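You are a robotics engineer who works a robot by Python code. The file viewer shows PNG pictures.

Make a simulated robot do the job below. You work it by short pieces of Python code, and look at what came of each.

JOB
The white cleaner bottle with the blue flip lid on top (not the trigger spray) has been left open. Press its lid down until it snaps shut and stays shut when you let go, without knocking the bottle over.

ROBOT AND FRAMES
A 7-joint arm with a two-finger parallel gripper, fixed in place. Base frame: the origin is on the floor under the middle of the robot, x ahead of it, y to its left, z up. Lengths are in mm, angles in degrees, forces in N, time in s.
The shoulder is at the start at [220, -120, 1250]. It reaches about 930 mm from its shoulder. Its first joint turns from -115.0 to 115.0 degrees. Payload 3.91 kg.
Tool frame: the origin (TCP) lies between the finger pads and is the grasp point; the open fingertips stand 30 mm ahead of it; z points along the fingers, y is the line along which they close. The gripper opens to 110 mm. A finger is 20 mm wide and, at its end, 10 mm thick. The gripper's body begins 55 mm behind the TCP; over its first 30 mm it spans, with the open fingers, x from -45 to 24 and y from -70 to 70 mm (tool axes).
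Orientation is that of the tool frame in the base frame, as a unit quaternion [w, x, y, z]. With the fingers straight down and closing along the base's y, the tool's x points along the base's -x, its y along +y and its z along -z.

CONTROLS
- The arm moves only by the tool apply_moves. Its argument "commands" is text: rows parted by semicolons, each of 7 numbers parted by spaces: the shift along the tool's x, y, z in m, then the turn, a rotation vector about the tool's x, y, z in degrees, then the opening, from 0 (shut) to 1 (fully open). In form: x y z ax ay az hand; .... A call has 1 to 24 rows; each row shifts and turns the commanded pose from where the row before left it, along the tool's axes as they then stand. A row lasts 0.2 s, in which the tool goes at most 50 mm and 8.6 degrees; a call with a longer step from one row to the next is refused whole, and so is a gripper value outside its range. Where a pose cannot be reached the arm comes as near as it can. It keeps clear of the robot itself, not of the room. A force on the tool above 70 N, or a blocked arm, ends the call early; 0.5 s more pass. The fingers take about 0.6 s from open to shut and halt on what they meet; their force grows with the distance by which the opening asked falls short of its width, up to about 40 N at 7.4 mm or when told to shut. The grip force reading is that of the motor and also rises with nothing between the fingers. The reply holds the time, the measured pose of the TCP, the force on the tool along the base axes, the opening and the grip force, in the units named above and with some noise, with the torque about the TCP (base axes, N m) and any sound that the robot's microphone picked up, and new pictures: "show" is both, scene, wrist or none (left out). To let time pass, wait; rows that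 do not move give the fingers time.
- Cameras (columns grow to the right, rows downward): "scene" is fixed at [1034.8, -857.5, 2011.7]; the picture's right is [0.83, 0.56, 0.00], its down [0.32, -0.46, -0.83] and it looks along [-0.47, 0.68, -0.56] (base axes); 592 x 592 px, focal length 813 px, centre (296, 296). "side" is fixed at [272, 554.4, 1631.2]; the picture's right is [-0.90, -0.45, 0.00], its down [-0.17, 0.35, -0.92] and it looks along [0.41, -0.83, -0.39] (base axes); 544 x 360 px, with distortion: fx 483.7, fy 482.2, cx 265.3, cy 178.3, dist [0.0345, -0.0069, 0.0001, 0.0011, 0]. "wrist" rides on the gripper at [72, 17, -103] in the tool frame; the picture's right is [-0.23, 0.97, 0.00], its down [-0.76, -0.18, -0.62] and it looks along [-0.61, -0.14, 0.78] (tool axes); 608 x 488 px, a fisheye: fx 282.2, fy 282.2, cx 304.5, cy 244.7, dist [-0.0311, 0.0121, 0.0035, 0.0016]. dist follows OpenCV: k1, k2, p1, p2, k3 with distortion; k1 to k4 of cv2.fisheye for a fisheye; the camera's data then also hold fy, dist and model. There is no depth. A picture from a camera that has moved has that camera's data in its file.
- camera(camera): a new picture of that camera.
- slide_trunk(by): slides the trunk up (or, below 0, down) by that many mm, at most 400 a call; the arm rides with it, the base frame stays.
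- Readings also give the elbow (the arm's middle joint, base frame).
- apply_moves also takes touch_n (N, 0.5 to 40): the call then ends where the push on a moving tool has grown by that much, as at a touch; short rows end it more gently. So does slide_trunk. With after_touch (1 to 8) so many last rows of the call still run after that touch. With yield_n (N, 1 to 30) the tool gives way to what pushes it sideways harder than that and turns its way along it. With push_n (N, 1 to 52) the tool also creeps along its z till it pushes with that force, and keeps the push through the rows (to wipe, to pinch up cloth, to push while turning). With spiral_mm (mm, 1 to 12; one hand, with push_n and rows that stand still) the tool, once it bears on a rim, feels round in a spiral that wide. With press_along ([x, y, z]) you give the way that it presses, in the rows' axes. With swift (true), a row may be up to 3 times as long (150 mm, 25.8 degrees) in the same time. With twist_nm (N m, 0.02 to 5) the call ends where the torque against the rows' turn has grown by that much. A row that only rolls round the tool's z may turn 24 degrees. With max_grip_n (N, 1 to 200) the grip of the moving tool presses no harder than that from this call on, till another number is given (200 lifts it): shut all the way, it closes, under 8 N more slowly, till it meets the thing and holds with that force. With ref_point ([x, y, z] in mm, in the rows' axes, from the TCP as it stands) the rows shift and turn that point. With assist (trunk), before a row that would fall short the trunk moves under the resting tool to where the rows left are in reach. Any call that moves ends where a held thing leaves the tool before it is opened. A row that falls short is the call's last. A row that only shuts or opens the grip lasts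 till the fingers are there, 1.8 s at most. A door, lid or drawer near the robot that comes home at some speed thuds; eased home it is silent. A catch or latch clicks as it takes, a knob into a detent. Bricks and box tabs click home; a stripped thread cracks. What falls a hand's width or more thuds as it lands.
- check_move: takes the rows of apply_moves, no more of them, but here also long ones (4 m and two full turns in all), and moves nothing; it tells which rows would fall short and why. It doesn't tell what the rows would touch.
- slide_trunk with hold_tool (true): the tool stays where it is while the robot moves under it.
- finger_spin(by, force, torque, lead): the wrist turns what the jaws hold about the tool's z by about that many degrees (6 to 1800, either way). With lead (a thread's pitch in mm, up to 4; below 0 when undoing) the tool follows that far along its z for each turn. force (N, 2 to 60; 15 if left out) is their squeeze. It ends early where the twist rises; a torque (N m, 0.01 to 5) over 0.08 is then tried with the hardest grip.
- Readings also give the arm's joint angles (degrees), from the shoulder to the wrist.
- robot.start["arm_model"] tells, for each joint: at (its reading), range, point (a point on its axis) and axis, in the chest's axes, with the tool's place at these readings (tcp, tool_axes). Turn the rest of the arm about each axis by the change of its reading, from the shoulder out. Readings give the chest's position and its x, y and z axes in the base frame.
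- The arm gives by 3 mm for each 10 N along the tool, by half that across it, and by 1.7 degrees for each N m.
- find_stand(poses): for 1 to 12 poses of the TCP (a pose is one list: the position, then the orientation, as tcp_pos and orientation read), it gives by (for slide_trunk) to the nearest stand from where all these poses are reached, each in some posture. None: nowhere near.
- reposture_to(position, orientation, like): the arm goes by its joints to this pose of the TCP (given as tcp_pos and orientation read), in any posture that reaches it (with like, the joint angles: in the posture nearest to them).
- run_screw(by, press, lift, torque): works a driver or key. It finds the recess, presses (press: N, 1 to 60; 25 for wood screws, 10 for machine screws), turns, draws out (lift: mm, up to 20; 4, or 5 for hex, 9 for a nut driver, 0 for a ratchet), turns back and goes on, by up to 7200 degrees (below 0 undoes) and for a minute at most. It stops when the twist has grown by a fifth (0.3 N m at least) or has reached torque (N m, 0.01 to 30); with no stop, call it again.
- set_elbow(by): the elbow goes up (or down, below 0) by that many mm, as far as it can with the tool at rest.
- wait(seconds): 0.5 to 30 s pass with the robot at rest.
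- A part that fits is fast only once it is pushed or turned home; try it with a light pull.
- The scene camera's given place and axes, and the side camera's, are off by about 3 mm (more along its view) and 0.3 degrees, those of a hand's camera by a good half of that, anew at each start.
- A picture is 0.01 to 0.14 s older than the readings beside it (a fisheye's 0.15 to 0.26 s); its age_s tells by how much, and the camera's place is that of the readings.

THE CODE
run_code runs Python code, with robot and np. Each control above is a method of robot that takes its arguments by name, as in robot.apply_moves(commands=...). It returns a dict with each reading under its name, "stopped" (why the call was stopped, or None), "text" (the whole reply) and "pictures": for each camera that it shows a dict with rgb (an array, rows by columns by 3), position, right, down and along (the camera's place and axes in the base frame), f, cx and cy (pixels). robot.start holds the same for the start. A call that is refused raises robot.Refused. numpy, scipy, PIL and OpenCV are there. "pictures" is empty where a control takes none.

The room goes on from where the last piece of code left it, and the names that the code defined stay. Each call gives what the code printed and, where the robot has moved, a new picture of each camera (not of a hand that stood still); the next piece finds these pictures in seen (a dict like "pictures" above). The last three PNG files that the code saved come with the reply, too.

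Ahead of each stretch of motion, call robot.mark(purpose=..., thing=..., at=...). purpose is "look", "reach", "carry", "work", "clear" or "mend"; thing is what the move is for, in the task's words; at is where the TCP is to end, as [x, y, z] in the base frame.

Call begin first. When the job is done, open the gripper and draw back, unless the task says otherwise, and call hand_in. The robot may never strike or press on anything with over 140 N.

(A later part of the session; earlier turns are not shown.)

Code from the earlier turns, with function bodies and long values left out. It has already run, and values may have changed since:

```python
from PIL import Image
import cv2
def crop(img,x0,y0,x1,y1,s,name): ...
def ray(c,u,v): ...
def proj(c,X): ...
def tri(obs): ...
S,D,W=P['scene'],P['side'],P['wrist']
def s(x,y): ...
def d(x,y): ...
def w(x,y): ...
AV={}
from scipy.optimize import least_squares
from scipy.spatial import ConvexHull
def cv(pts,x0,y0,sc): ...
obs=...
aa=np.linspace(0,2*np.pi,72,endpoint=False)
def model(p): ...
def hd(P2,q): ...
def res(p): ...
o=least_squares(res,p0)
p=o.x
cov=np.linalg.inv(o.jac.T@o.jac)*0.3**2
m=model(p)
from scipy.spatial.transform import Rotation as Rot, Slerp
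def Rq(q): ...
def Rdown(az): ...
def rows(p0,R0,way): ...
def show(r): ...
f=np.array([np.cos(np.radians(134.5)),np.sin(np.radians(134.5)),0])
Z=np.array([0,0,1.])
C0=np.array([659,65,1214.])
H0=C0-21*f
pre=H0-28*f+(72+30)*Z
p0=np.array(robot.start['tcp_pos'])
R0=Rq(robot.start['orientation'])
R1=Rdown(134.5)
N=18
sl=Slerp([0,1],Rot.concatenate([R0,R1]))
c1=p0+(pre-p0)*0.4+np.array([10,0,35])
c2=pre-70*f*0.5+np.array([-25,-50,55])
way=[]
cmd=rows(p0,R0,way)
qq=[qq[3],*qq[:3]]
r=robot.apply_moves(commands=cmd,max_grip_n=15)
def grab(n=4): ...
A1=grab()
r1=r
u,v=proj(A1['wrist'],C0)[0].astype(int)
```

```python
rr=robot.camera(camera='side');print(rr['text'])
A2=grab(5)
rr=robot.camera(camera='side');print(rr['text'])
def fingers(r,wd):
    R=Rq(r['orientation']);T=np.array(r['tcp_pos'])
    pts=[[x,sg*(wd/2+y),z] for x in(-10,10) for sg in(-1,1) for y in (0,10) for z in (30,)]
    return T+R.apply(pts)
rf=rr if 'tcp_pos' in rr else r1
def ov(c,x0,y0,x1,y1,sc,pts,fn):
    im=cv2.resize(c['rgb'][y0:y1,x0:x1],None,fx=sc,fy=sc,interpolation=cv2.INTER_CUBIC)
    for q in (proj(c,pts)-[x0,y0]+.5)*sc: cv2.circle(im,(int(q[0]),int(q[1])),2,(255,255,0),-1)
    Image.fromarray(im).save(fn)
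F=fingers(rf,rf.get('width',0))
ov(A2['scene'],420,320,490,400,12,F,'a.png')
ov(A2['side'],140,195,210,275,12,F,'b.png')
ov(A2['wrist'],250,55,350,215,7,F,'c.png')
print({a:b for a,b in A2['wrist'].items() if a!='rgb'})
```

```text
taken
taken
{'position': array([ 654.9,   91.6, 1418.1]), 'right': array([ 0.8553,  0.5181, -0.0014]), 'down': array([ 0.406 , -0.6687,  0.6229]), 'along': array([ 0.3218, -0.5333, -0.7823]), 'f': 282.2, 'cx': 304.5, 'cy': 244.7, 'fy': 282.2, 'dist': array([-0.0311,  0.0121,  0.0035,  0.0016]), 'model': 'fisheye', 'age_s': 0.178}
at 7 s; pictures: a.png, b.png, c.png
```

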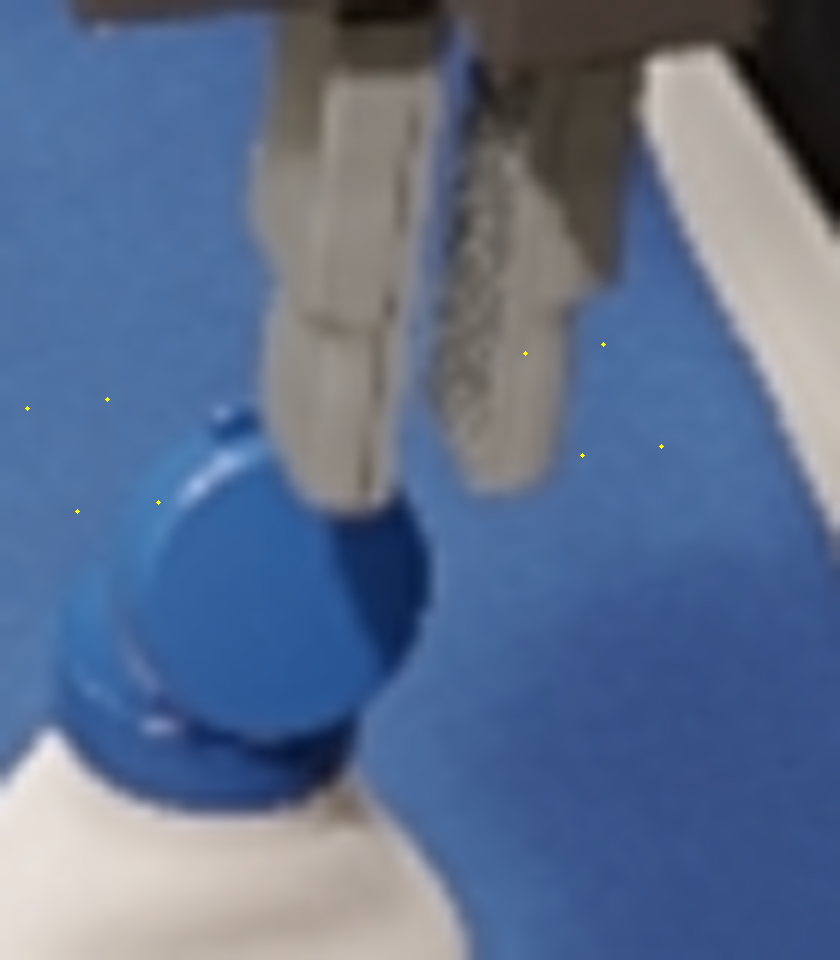

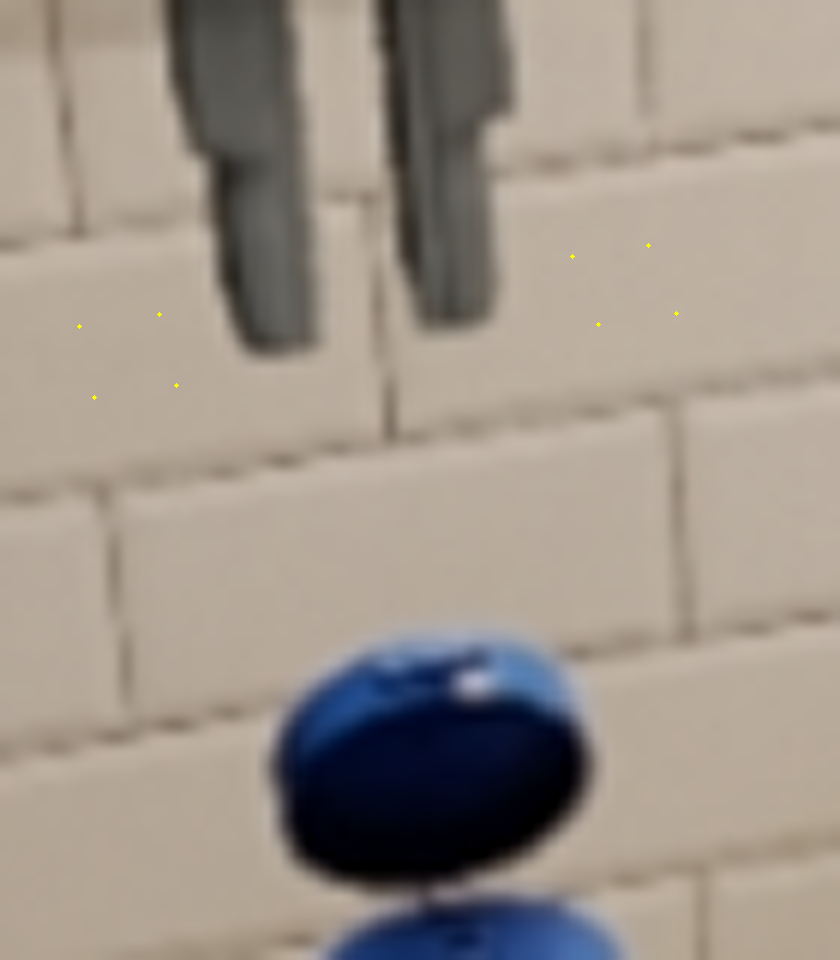

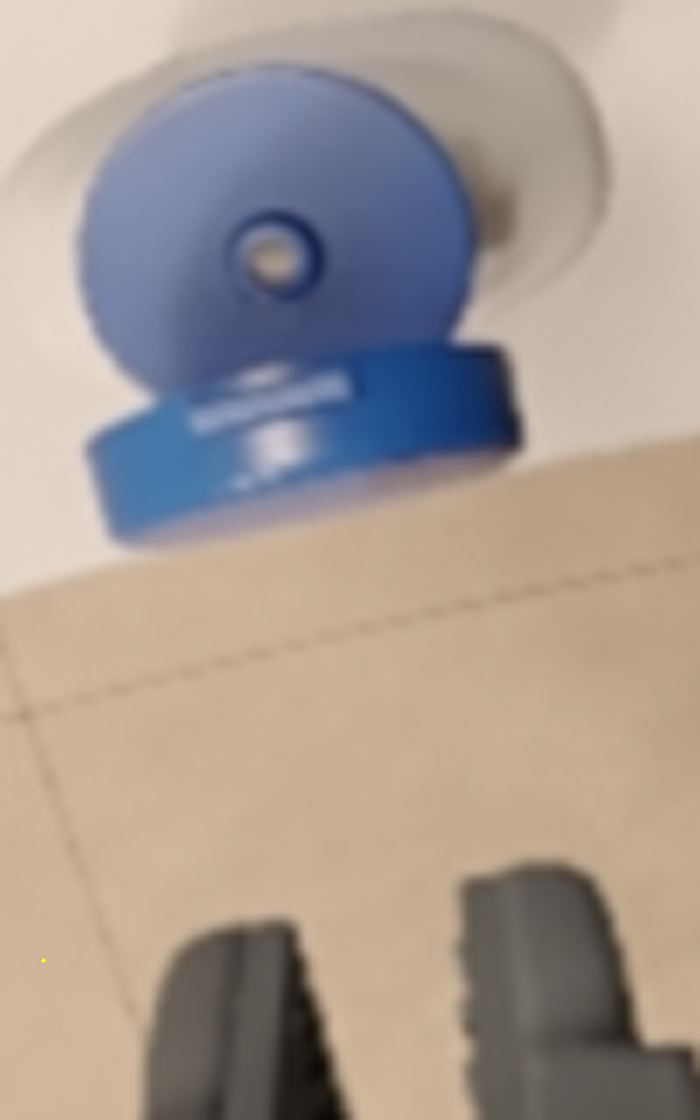

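```python
AV['w2']=A2['wrist']
obs['w2']=dict(top=cv([(80,260),(92,195),(135,120),(200,77),(275,63),(360,80),(430,135),(470,205),(477,270),(462,325),(95,325),(135,378)],250,55,7),
               lid=cv([(85,447),(108,535),(150,548),(320,520),(470,480),(523,448),(503,348),(450,343)],250,55,7),
               face=cv([(118,541),(200,505),(320,474),(440,453),(515,452),(320,520)],250,55,7),
               tab=cv([(270,402)],250,55,7))
pri={'scene':((4.4,2.7),1.0),'side':((-1.4,-0.5),0.7),'wrist':((0,0),1.3),'w2':((0,0),1.5)}
def res(p):
    m=model(p);r=[]
    for i,k in enumerate(obs):
        off=p[12+2*i:14+2*i]
        for part,q in obs[k].items():
            pp=proj(AV[k],m[part])+off
            r+=list((pp-q).ravel()) if part=='tab' else list(hd(pp,q))
        r+=list((off-pri[k][0])*1.0/pri[k][1])
    r+=[(p[9]-0)*0.15,(p[8]-p[3]-1)*0.15]
    return np.array(r)
o=least_squares(res,[660,67,1214,19,16,np.radians(134),np.radians(68),9,20,0,3,2]+[0]*8);p=o.x
np.set_printoptions(suppress=True)
print(p.round(2),np.degrees(p[5:7]),np.sqrt(np.mean(o.fun**2)))
m=model(p);print(m['H'],m['L'],m['f'])
c=dict(AV['w2']);c['cx']+=p[18];c['cy']+=p[19]
ov(c,250,55,350,215,7,np.vstack([m['cap'],m['lid'],m['tab'],fingers(r1,14)]),'c.png')
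print('spout',tri([(AV['w2'],*cv([(272,260)],250,55,7)[0]),(AV['side'],*(cv([(458,505)],150,242,16)[0]-[-1.4,-.5]))]))
# shelf height and bottle body
print('shelf corner',tri([(AV['w2'],*cv([(118,617)],220,40,6)[0]),(S,373-4.4,514-2.7),(W,469,124)]))
```

```text
[ 658.07   65.1  1215.59   19.69   13.59    2.34    1.22   10.02   20.59
    1.2     2.7     3.5     5.31    2.72   -1.35   -0.21    1.08   -0.93
    0.02    0.21] [134.06848612  69.67970437] 0.4149138408421559
[ 672.3864603    50.30460046 1216.79145752] [ 666.62973454   56.25162234 1235.68023533] [-0.69551771  0.71850896  0.        ]
spout (array([ 658.2,   64.5, 1220.7]), [0.1, 0.1])
shelf corner (array([ 633.9,  -70.4, 1003.5]), [1.6, 2.9, 3.3])
at 7 s; pictures: c.png
```

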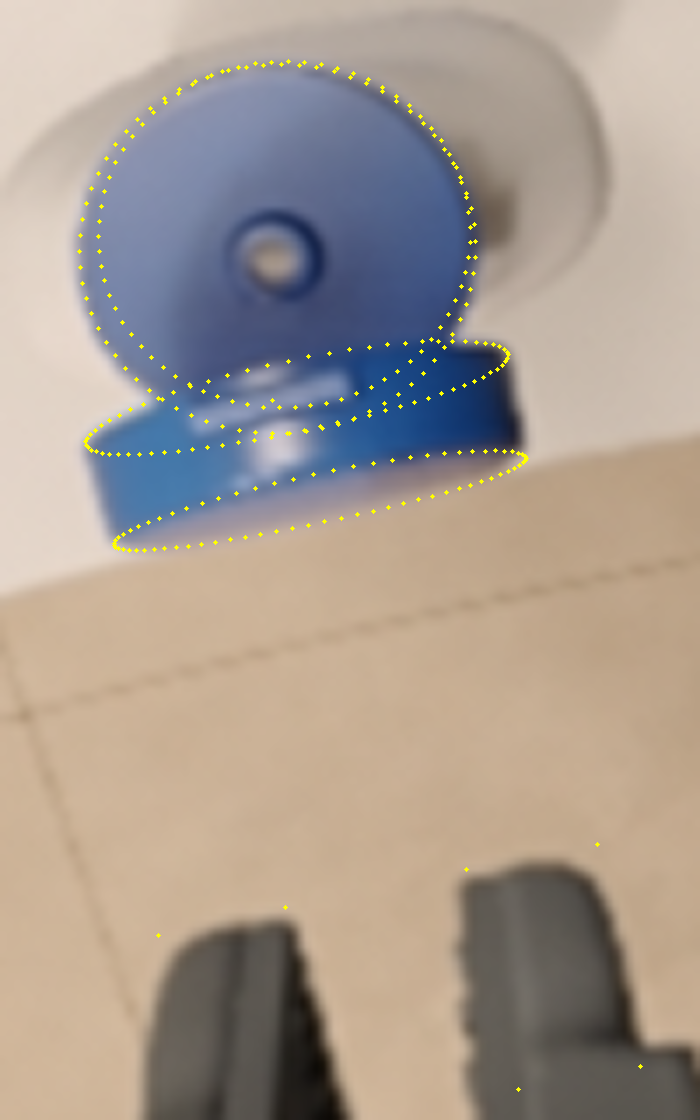

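```python
H=m['H'].copy();f=m['f'].copy();C=p[:3].copy()
def tcp_uz(u,z): return H+(u-8.5)*f+(z+30)*Z
def arc(th,a=30,n=8.8):
    t=np.radians(th);return a*np.cos(t)-n*np.sin(t),a*np.sin(t)+n*np.cos(t)
p0=np.array(r1['tcp_pos']);R0=R1
e=tcp_uz(*arc(76));c1=tcp_uz(-22,48);c2=tcp_uz(-17,31)
way=[]
for a in [0.07,0.22,0.4,0.58,0.74,0.88,1.0]:
    way.append(((1-a)**3*p0+3*(1-a)**2*a*c1+3*(1-a)*a*a*c2+a**3*e,R1,0))
for th in [68,60,52,44,36,29,22,16,11,7,4,2]:
    way.append((tcp_uz(*arc(th)),R1,0))
print(np.round(np.linalg.norm(np.diff([p0]+[w_[0] for w_ in way],axis=0),axis=1),1),way[-1][0])
robot.mark(purpose="work",thing="blue flip lid of the white cleaner bottle",at=[float(v) for v in way[-1][0].round(1)])
r2=robot.apply_moves(commands=rows(p0,R0,way),touch_n=4);show(r2)
A3=grab(3)
crop(A3['scene']['rgb'],390,330,490,490,6,'a.png')
crop(A3['side']['rgb'],140,235,220,325,11,'b.png')
crop(A3['wrist']['rgb'],240,120,370,250,7,'c.png')
```

```text
[3.9 8.1 9.  8.  6.4 5.5 5.2 4.4 4.4 4.4 4.4 4.4 3.8 3.8 3.3 2.7 2.2 1.6
 1.1] [ 657.65914464   65.51874684 1256.6330817 ]
time: 12.6
tcp_pos: [655.8, 65.3, 1258.5]
orientation: [-0.001, 0.388, 0.921, 0.001]
contact_force: [-1.1, -0.4, 0.3]
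wrist_torque: [-0.02, -0.02, -0.02]
width: 0.0
grasp_force: 7.7
joint angles: [-25.1, 18.9, -2.3, 100.7, 0.9, 60.4, 68.2]
elbow: [363.8, -52.3, 1598.9]
joints allow a turn about the tool's z of: [160.0, -300.0]
trunk travel left (down, up): [-825.0, 165.0]
chest position: [220.6, -1.7, 1249.3]
chest axes: [[1.0, 0.0, -0.0009], [0.0, 1.0, 0.0003], [0.0009, -0.0003, 1.0]]
heard: click
at 13 s; pictures: scene, wrist, side, a.png, b.png, c.png
```

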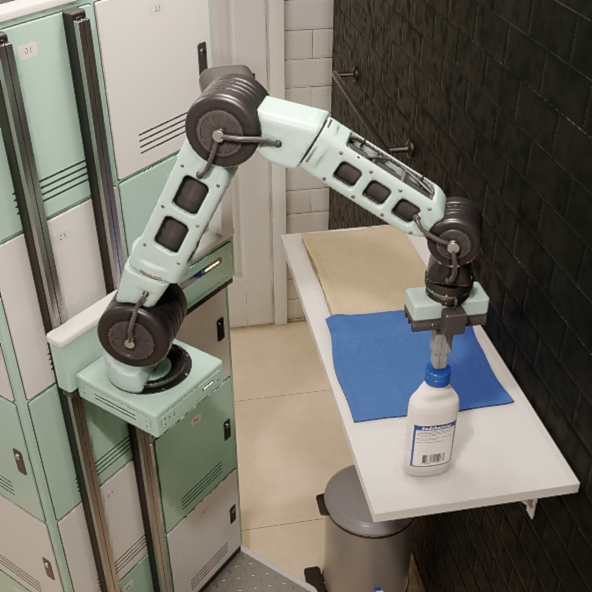

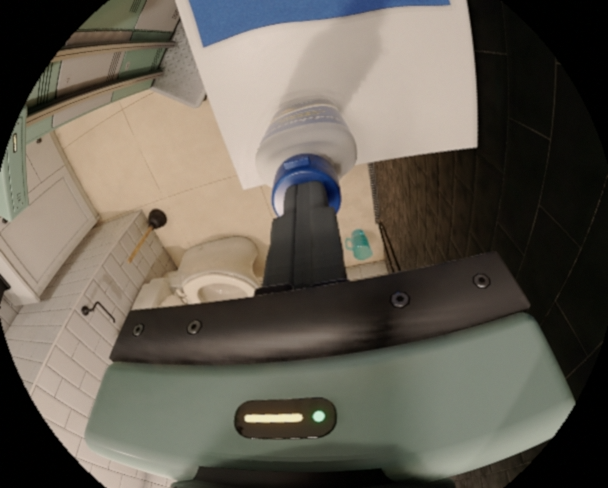

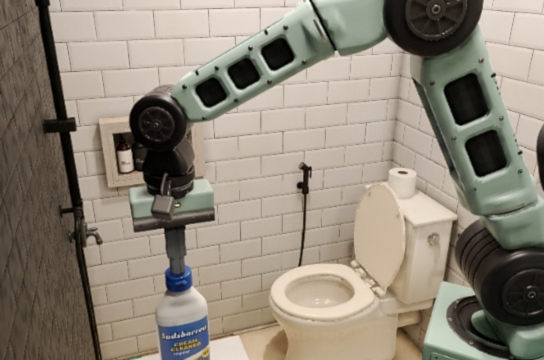

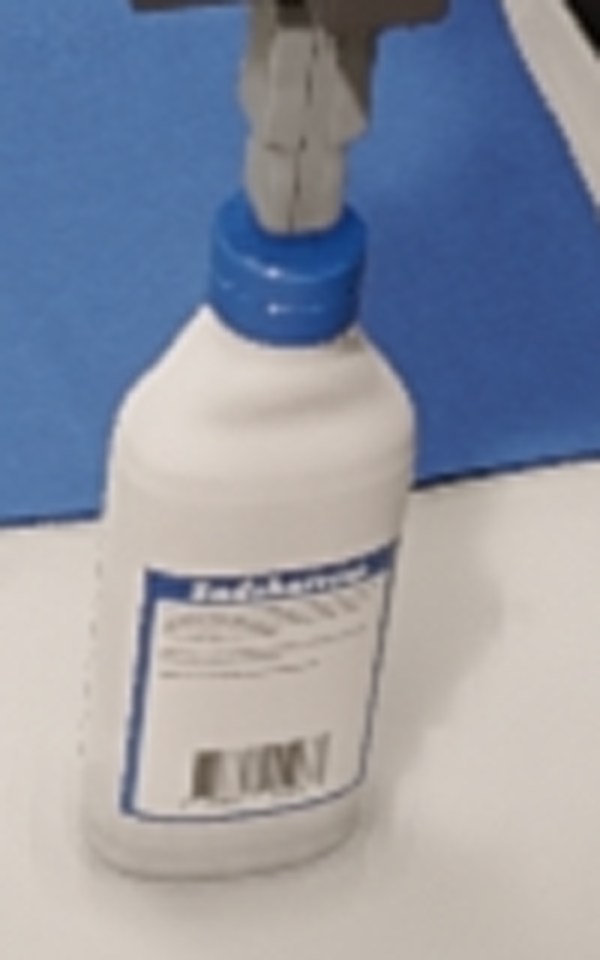

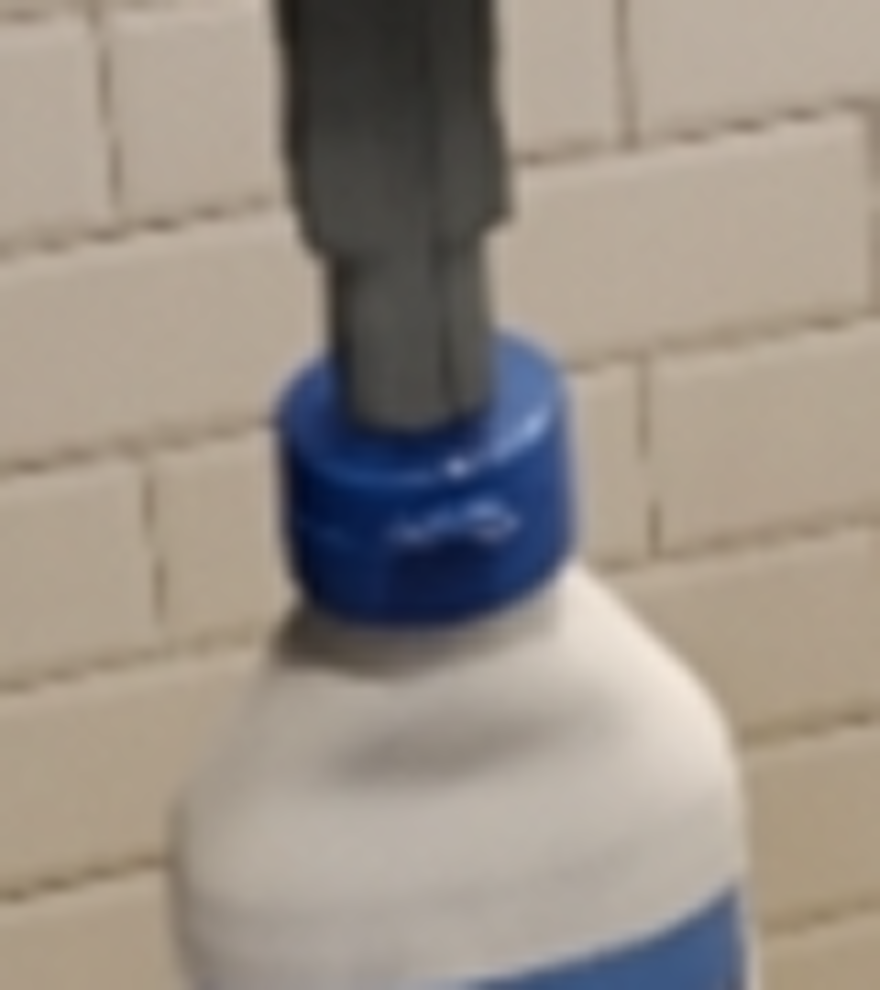

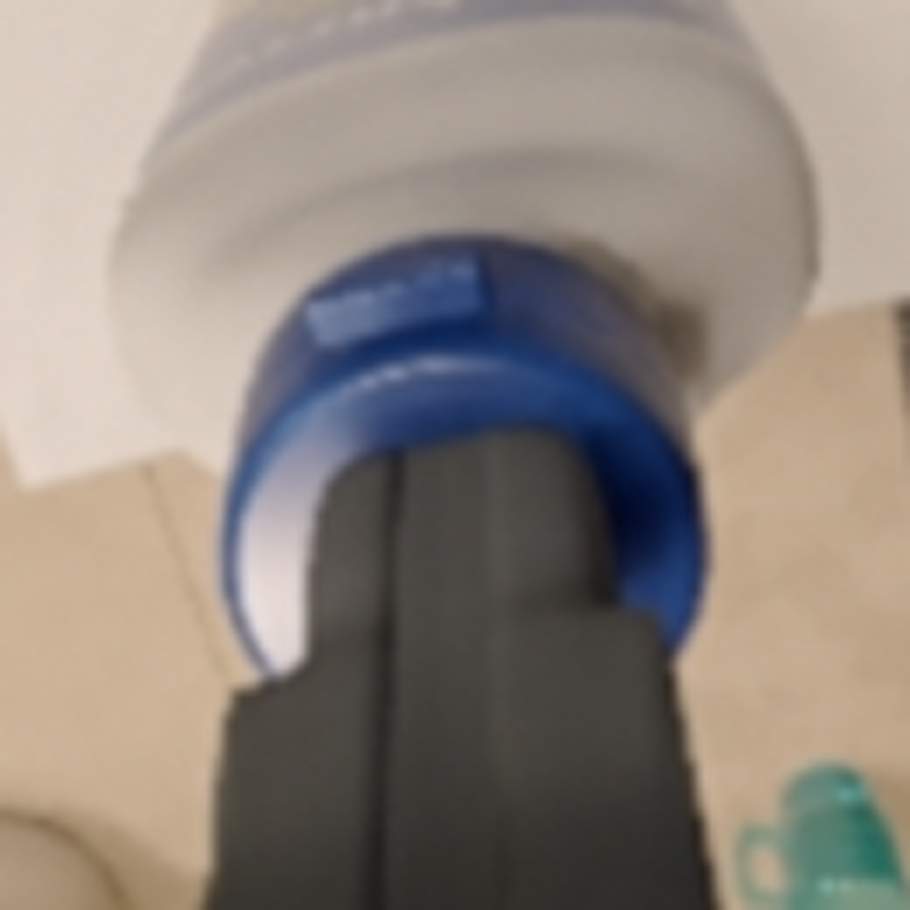

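```python
print(r2['stopped'])
A3=grab(8)
def ovm(c,off,th,box,sc,fn):
    c=dict(c);c['cx']+=off[0];c['cy']+=off[1]
    q=p.copy();q[6]=np.radians(th);mm=model(q)
    ov(c,*box,sc,np.vstack([mm['face'][::2],mm['cap'][72::2],mm['tab'],fingers(r2,0)]),fn)
ovm(A3['side'],p[14:16],0,(155,255,205,300),18,'a.png')
ovm(A3['wrist'],p[18:20],0,(260,145,350,225),11,'b.png')
im=A3['side']['rgb'][255:300,155:205].astype(float)/255
im=(np.clip(im*1.8,0,1)**0.6*255).astype(np.uint8)
Image.fromarray(cv2.resize(im,None,fx=18,fy=18,interpolation=cv2.INTER_CUBIC)).save('c.png')
```

```text
None
at 13 s; pictures: a.png, b.png, c.png
```

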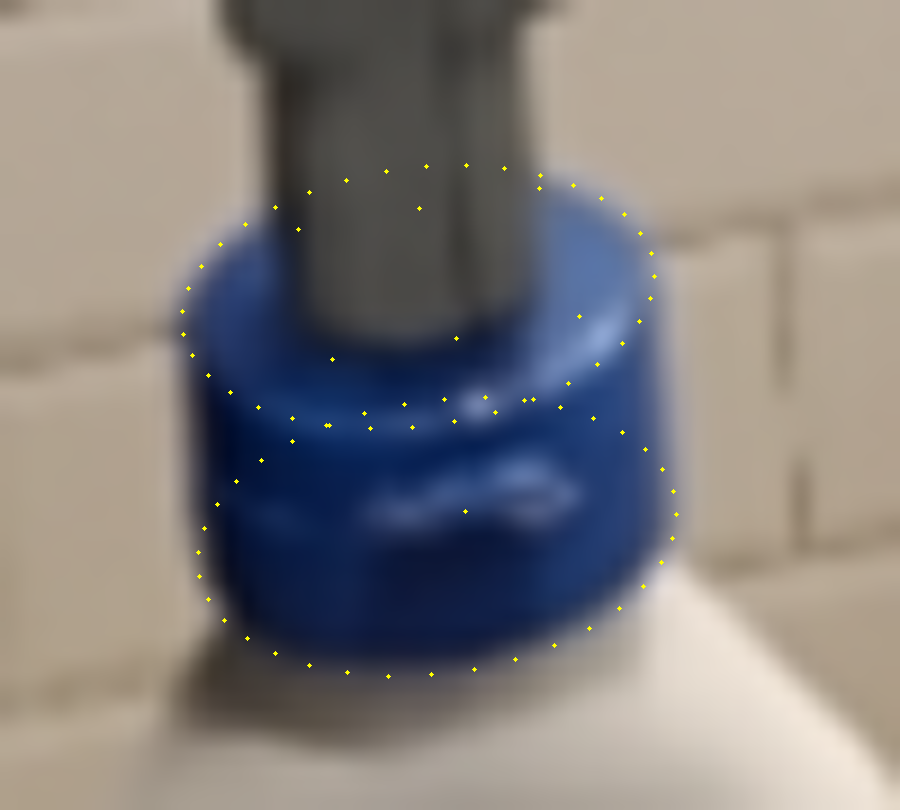

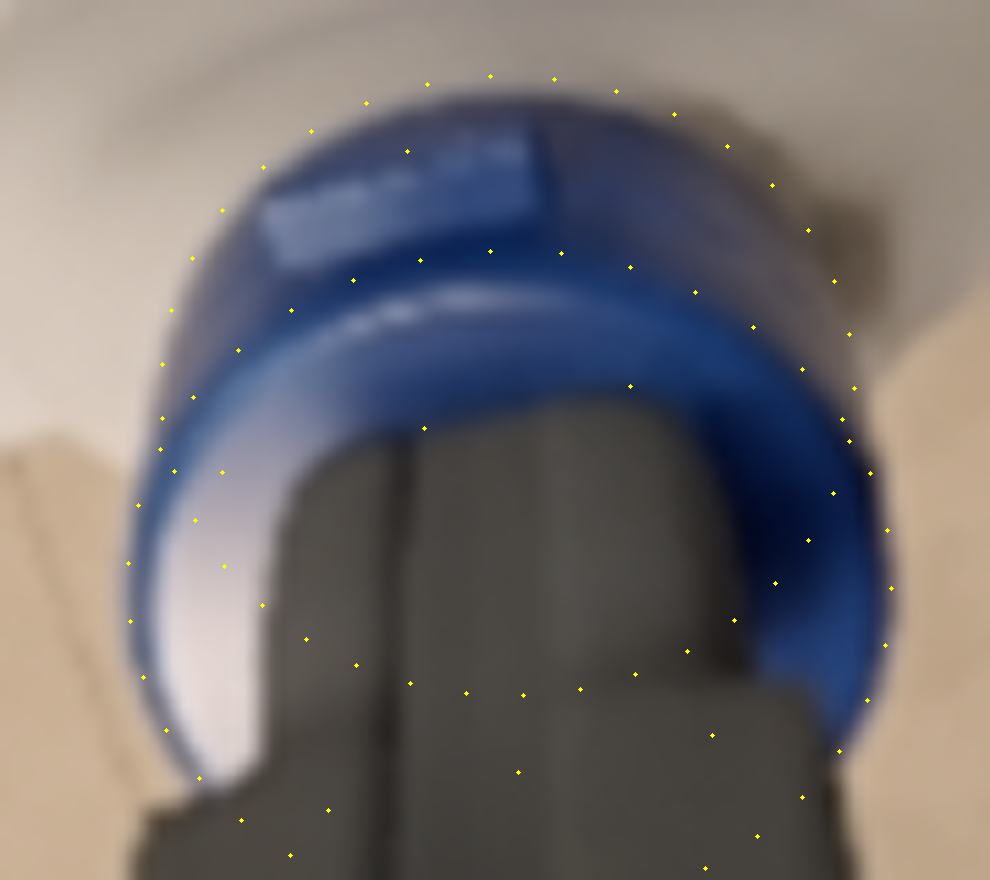

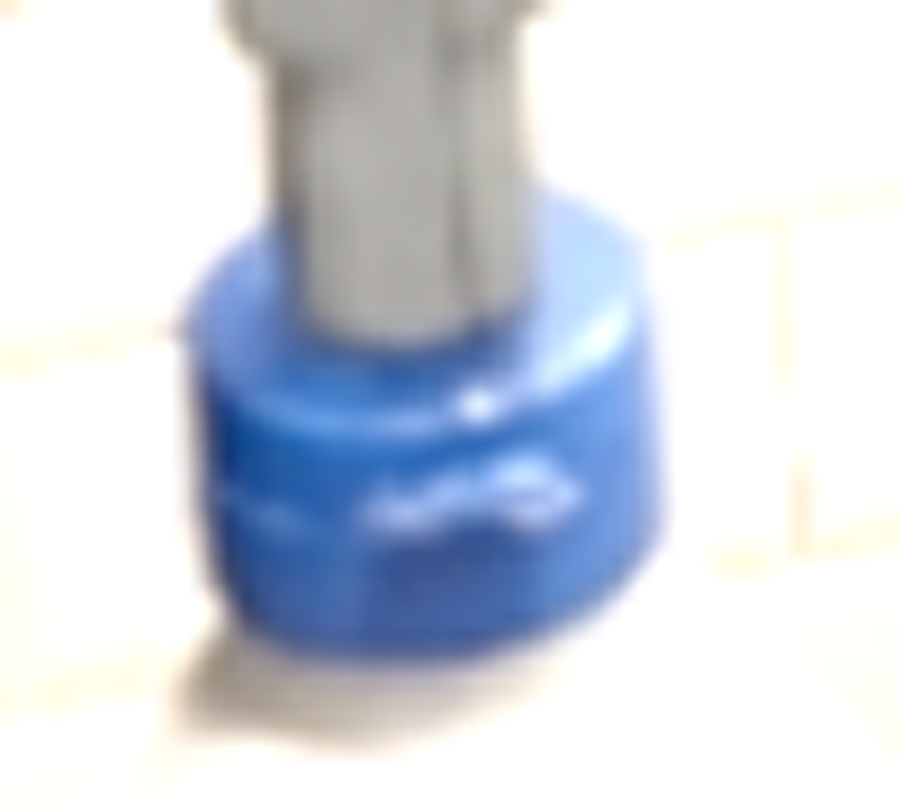

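```python
p0=np.array(r2['tcp_pos']);e=p0+np.array([-10,-55,125.]);c1=p0+[0,0,60];c2=p0+[-2,-12,105]
way=[];N=9
for i in range(1,N+1):
    a=0.5-0.5*np.cos(np.pi*i/N)
    way.append(((1-a)**3*p0+3*(1-a)**2*a*c1+3*(1-a)*a*a*c2+a**3*e,R1,float(np.clip((i-2)/3,0,1))))
robot.mark(purpose="clear",thing="blue flip lid of the white cleaner bottle",at=[float(v) for v in e.round(1)])
r3=robot.apply_moves(commands=rows(p0,R1,way),max_grip_n=200);show(r3)
r4=robot.wait(seconds=1.5);show(r4)
A4=grab(6)
def ovm2(c,off,box,sc,fn):
    c=dict(c);c['cx']+=off[0];c['cy']+=off[1]
    q=p.copy();q[6]=0;mm=model(q)
    ov(c,*box,sc,np.vstack([mm['face'][::2],mm['cap'][72::2],mm['tab']]),fn)
ovm2(A4['side'],p[14:16],(155,255,205,300),18,'a.png')
u,v=proj(A4['wrist'],C)[0].astype(int)
ovm2(A4['wrist'],p[18:20],(u-40,max(0,v-40),u+40,max(0,v-40)+80),11,'b.png')
both=np.hstack([AV['scene']['rgb'][340:490,390:490],A4['scene']['rgb'][340:490,390:490]])
Image.fromarray(cv2.resize(both,None,fx=6,fy=6,interpolation=cv2.INTER_CUBIC)).save('c.png')
```

```text
time: 14.9
tcp_pos: [643.5, 11.3, 1383.9]
orientation: [-0.002, 0.388, 0.921, 0.001]
contact_force: [-0.6, -0.4, 0.4]
wrist_torque: [0.01, 0.02, 0.02]
width: 110.0
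grasp_force: 0.1
joint angles: [-20.9, 10.1, -4.3, 91.2, 1.0, 78.8, 62.1]
elbow: [315.4, -85.6, 1619.8]
joints allow a turn about the tool's z of: [110.0, -240.0]
trunk travel left (down, up): [-825.0, 165.0]
chest position: [220.5, -1.7, 1249.3]
chest axes: [[1.0, 0.0, -0.0008], [0.0, 1.0, 0.0004], [0.0008, -0.0004, 1.0]]
time: 16.4
tcp_pos: [643.5, 11.5, 1383.7]
orientation: [-0.002, 0.388, 0.921, 0.001]
contact_force: [0.4, 0.4, 0.5]
mean force: [-0.08, 0.16, -0.03]
wrist_torque: [-0.03, -0.01, 0.04]
width: 110.0
grasp_force: 0.1
joint angles: [-20.9, 10.1, -4.3, 91.2, 0.9, 78.8, 62.2]
elbow: [318.3, -86.2, 1621.8]
trunk travel left (down, up): [-825.0, 165.0]
chest position: [220.6, -1.7, 1249.3]
chest axes: [[1.0, 0.0, -0.0008], [0.0, 1.0, 0.0004], [0.0008, -0.0004, 1.0]]
at 16 s; pictures: scene, wrist, side, a.png, b.png, c.png
```

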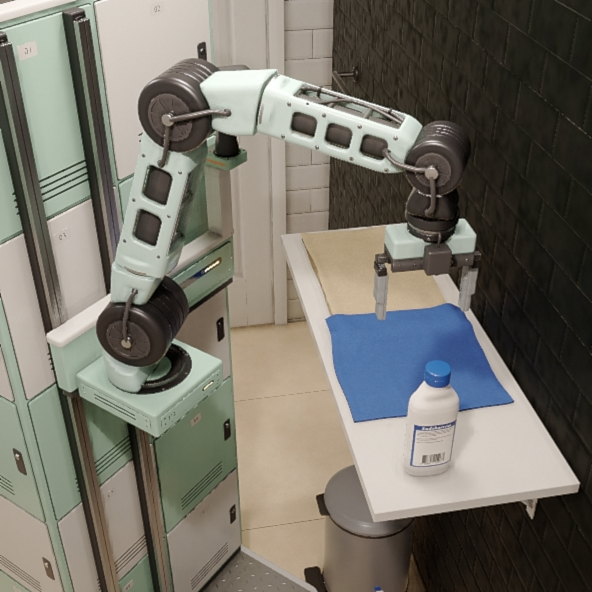

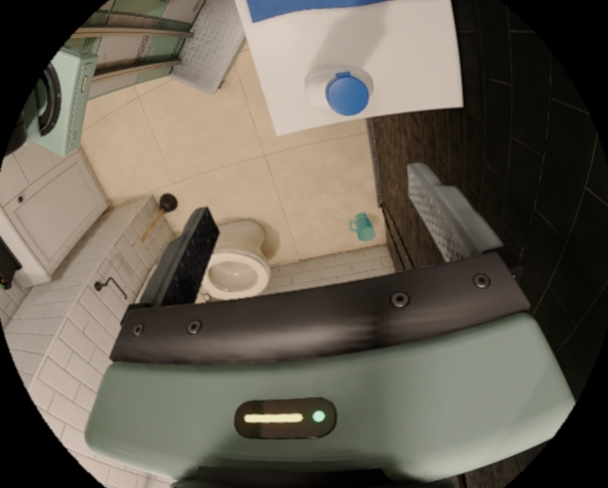

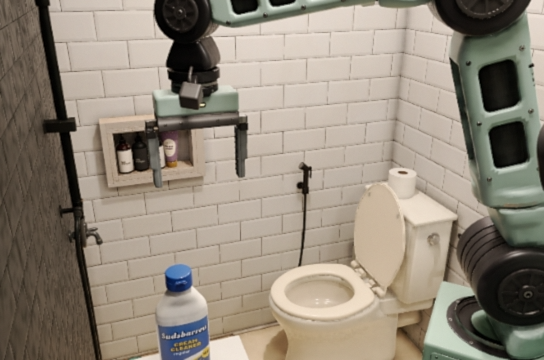

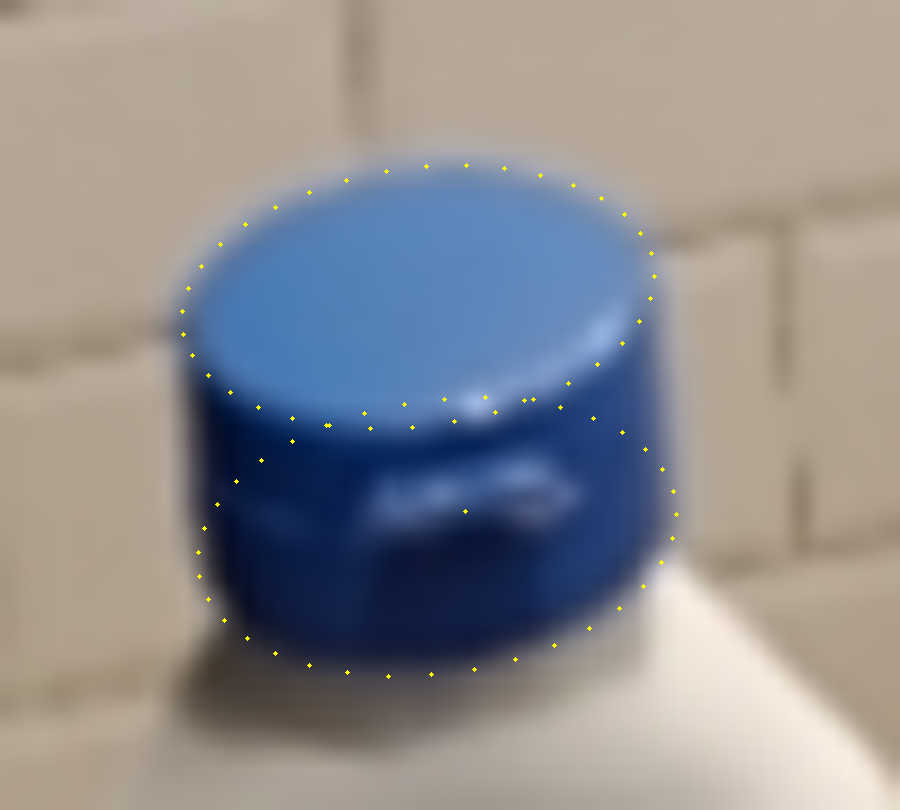

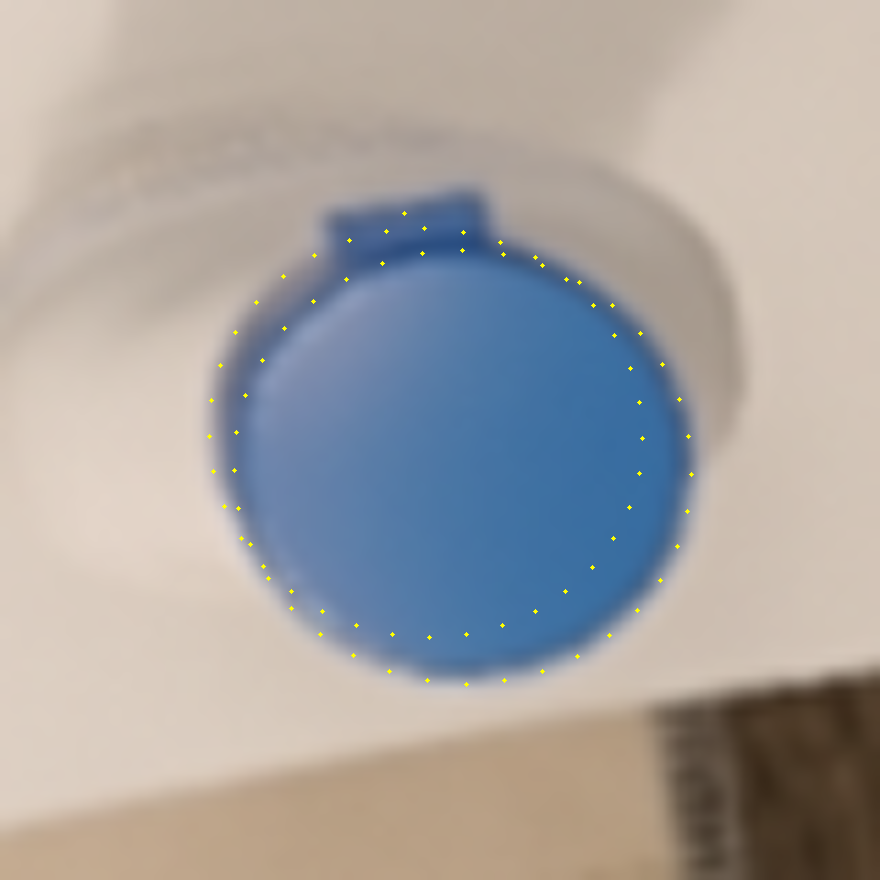

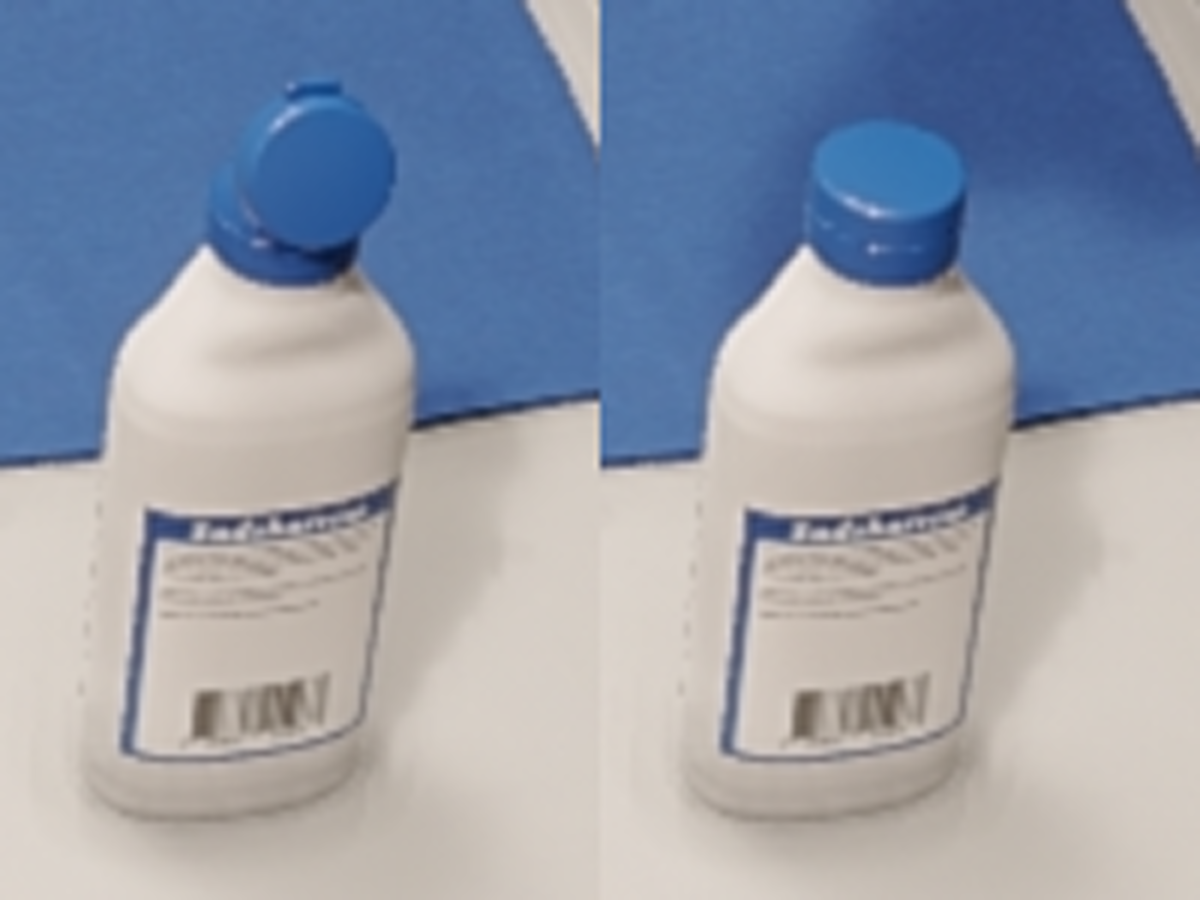

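Request:
hand_in()

```text
Handed in.
```

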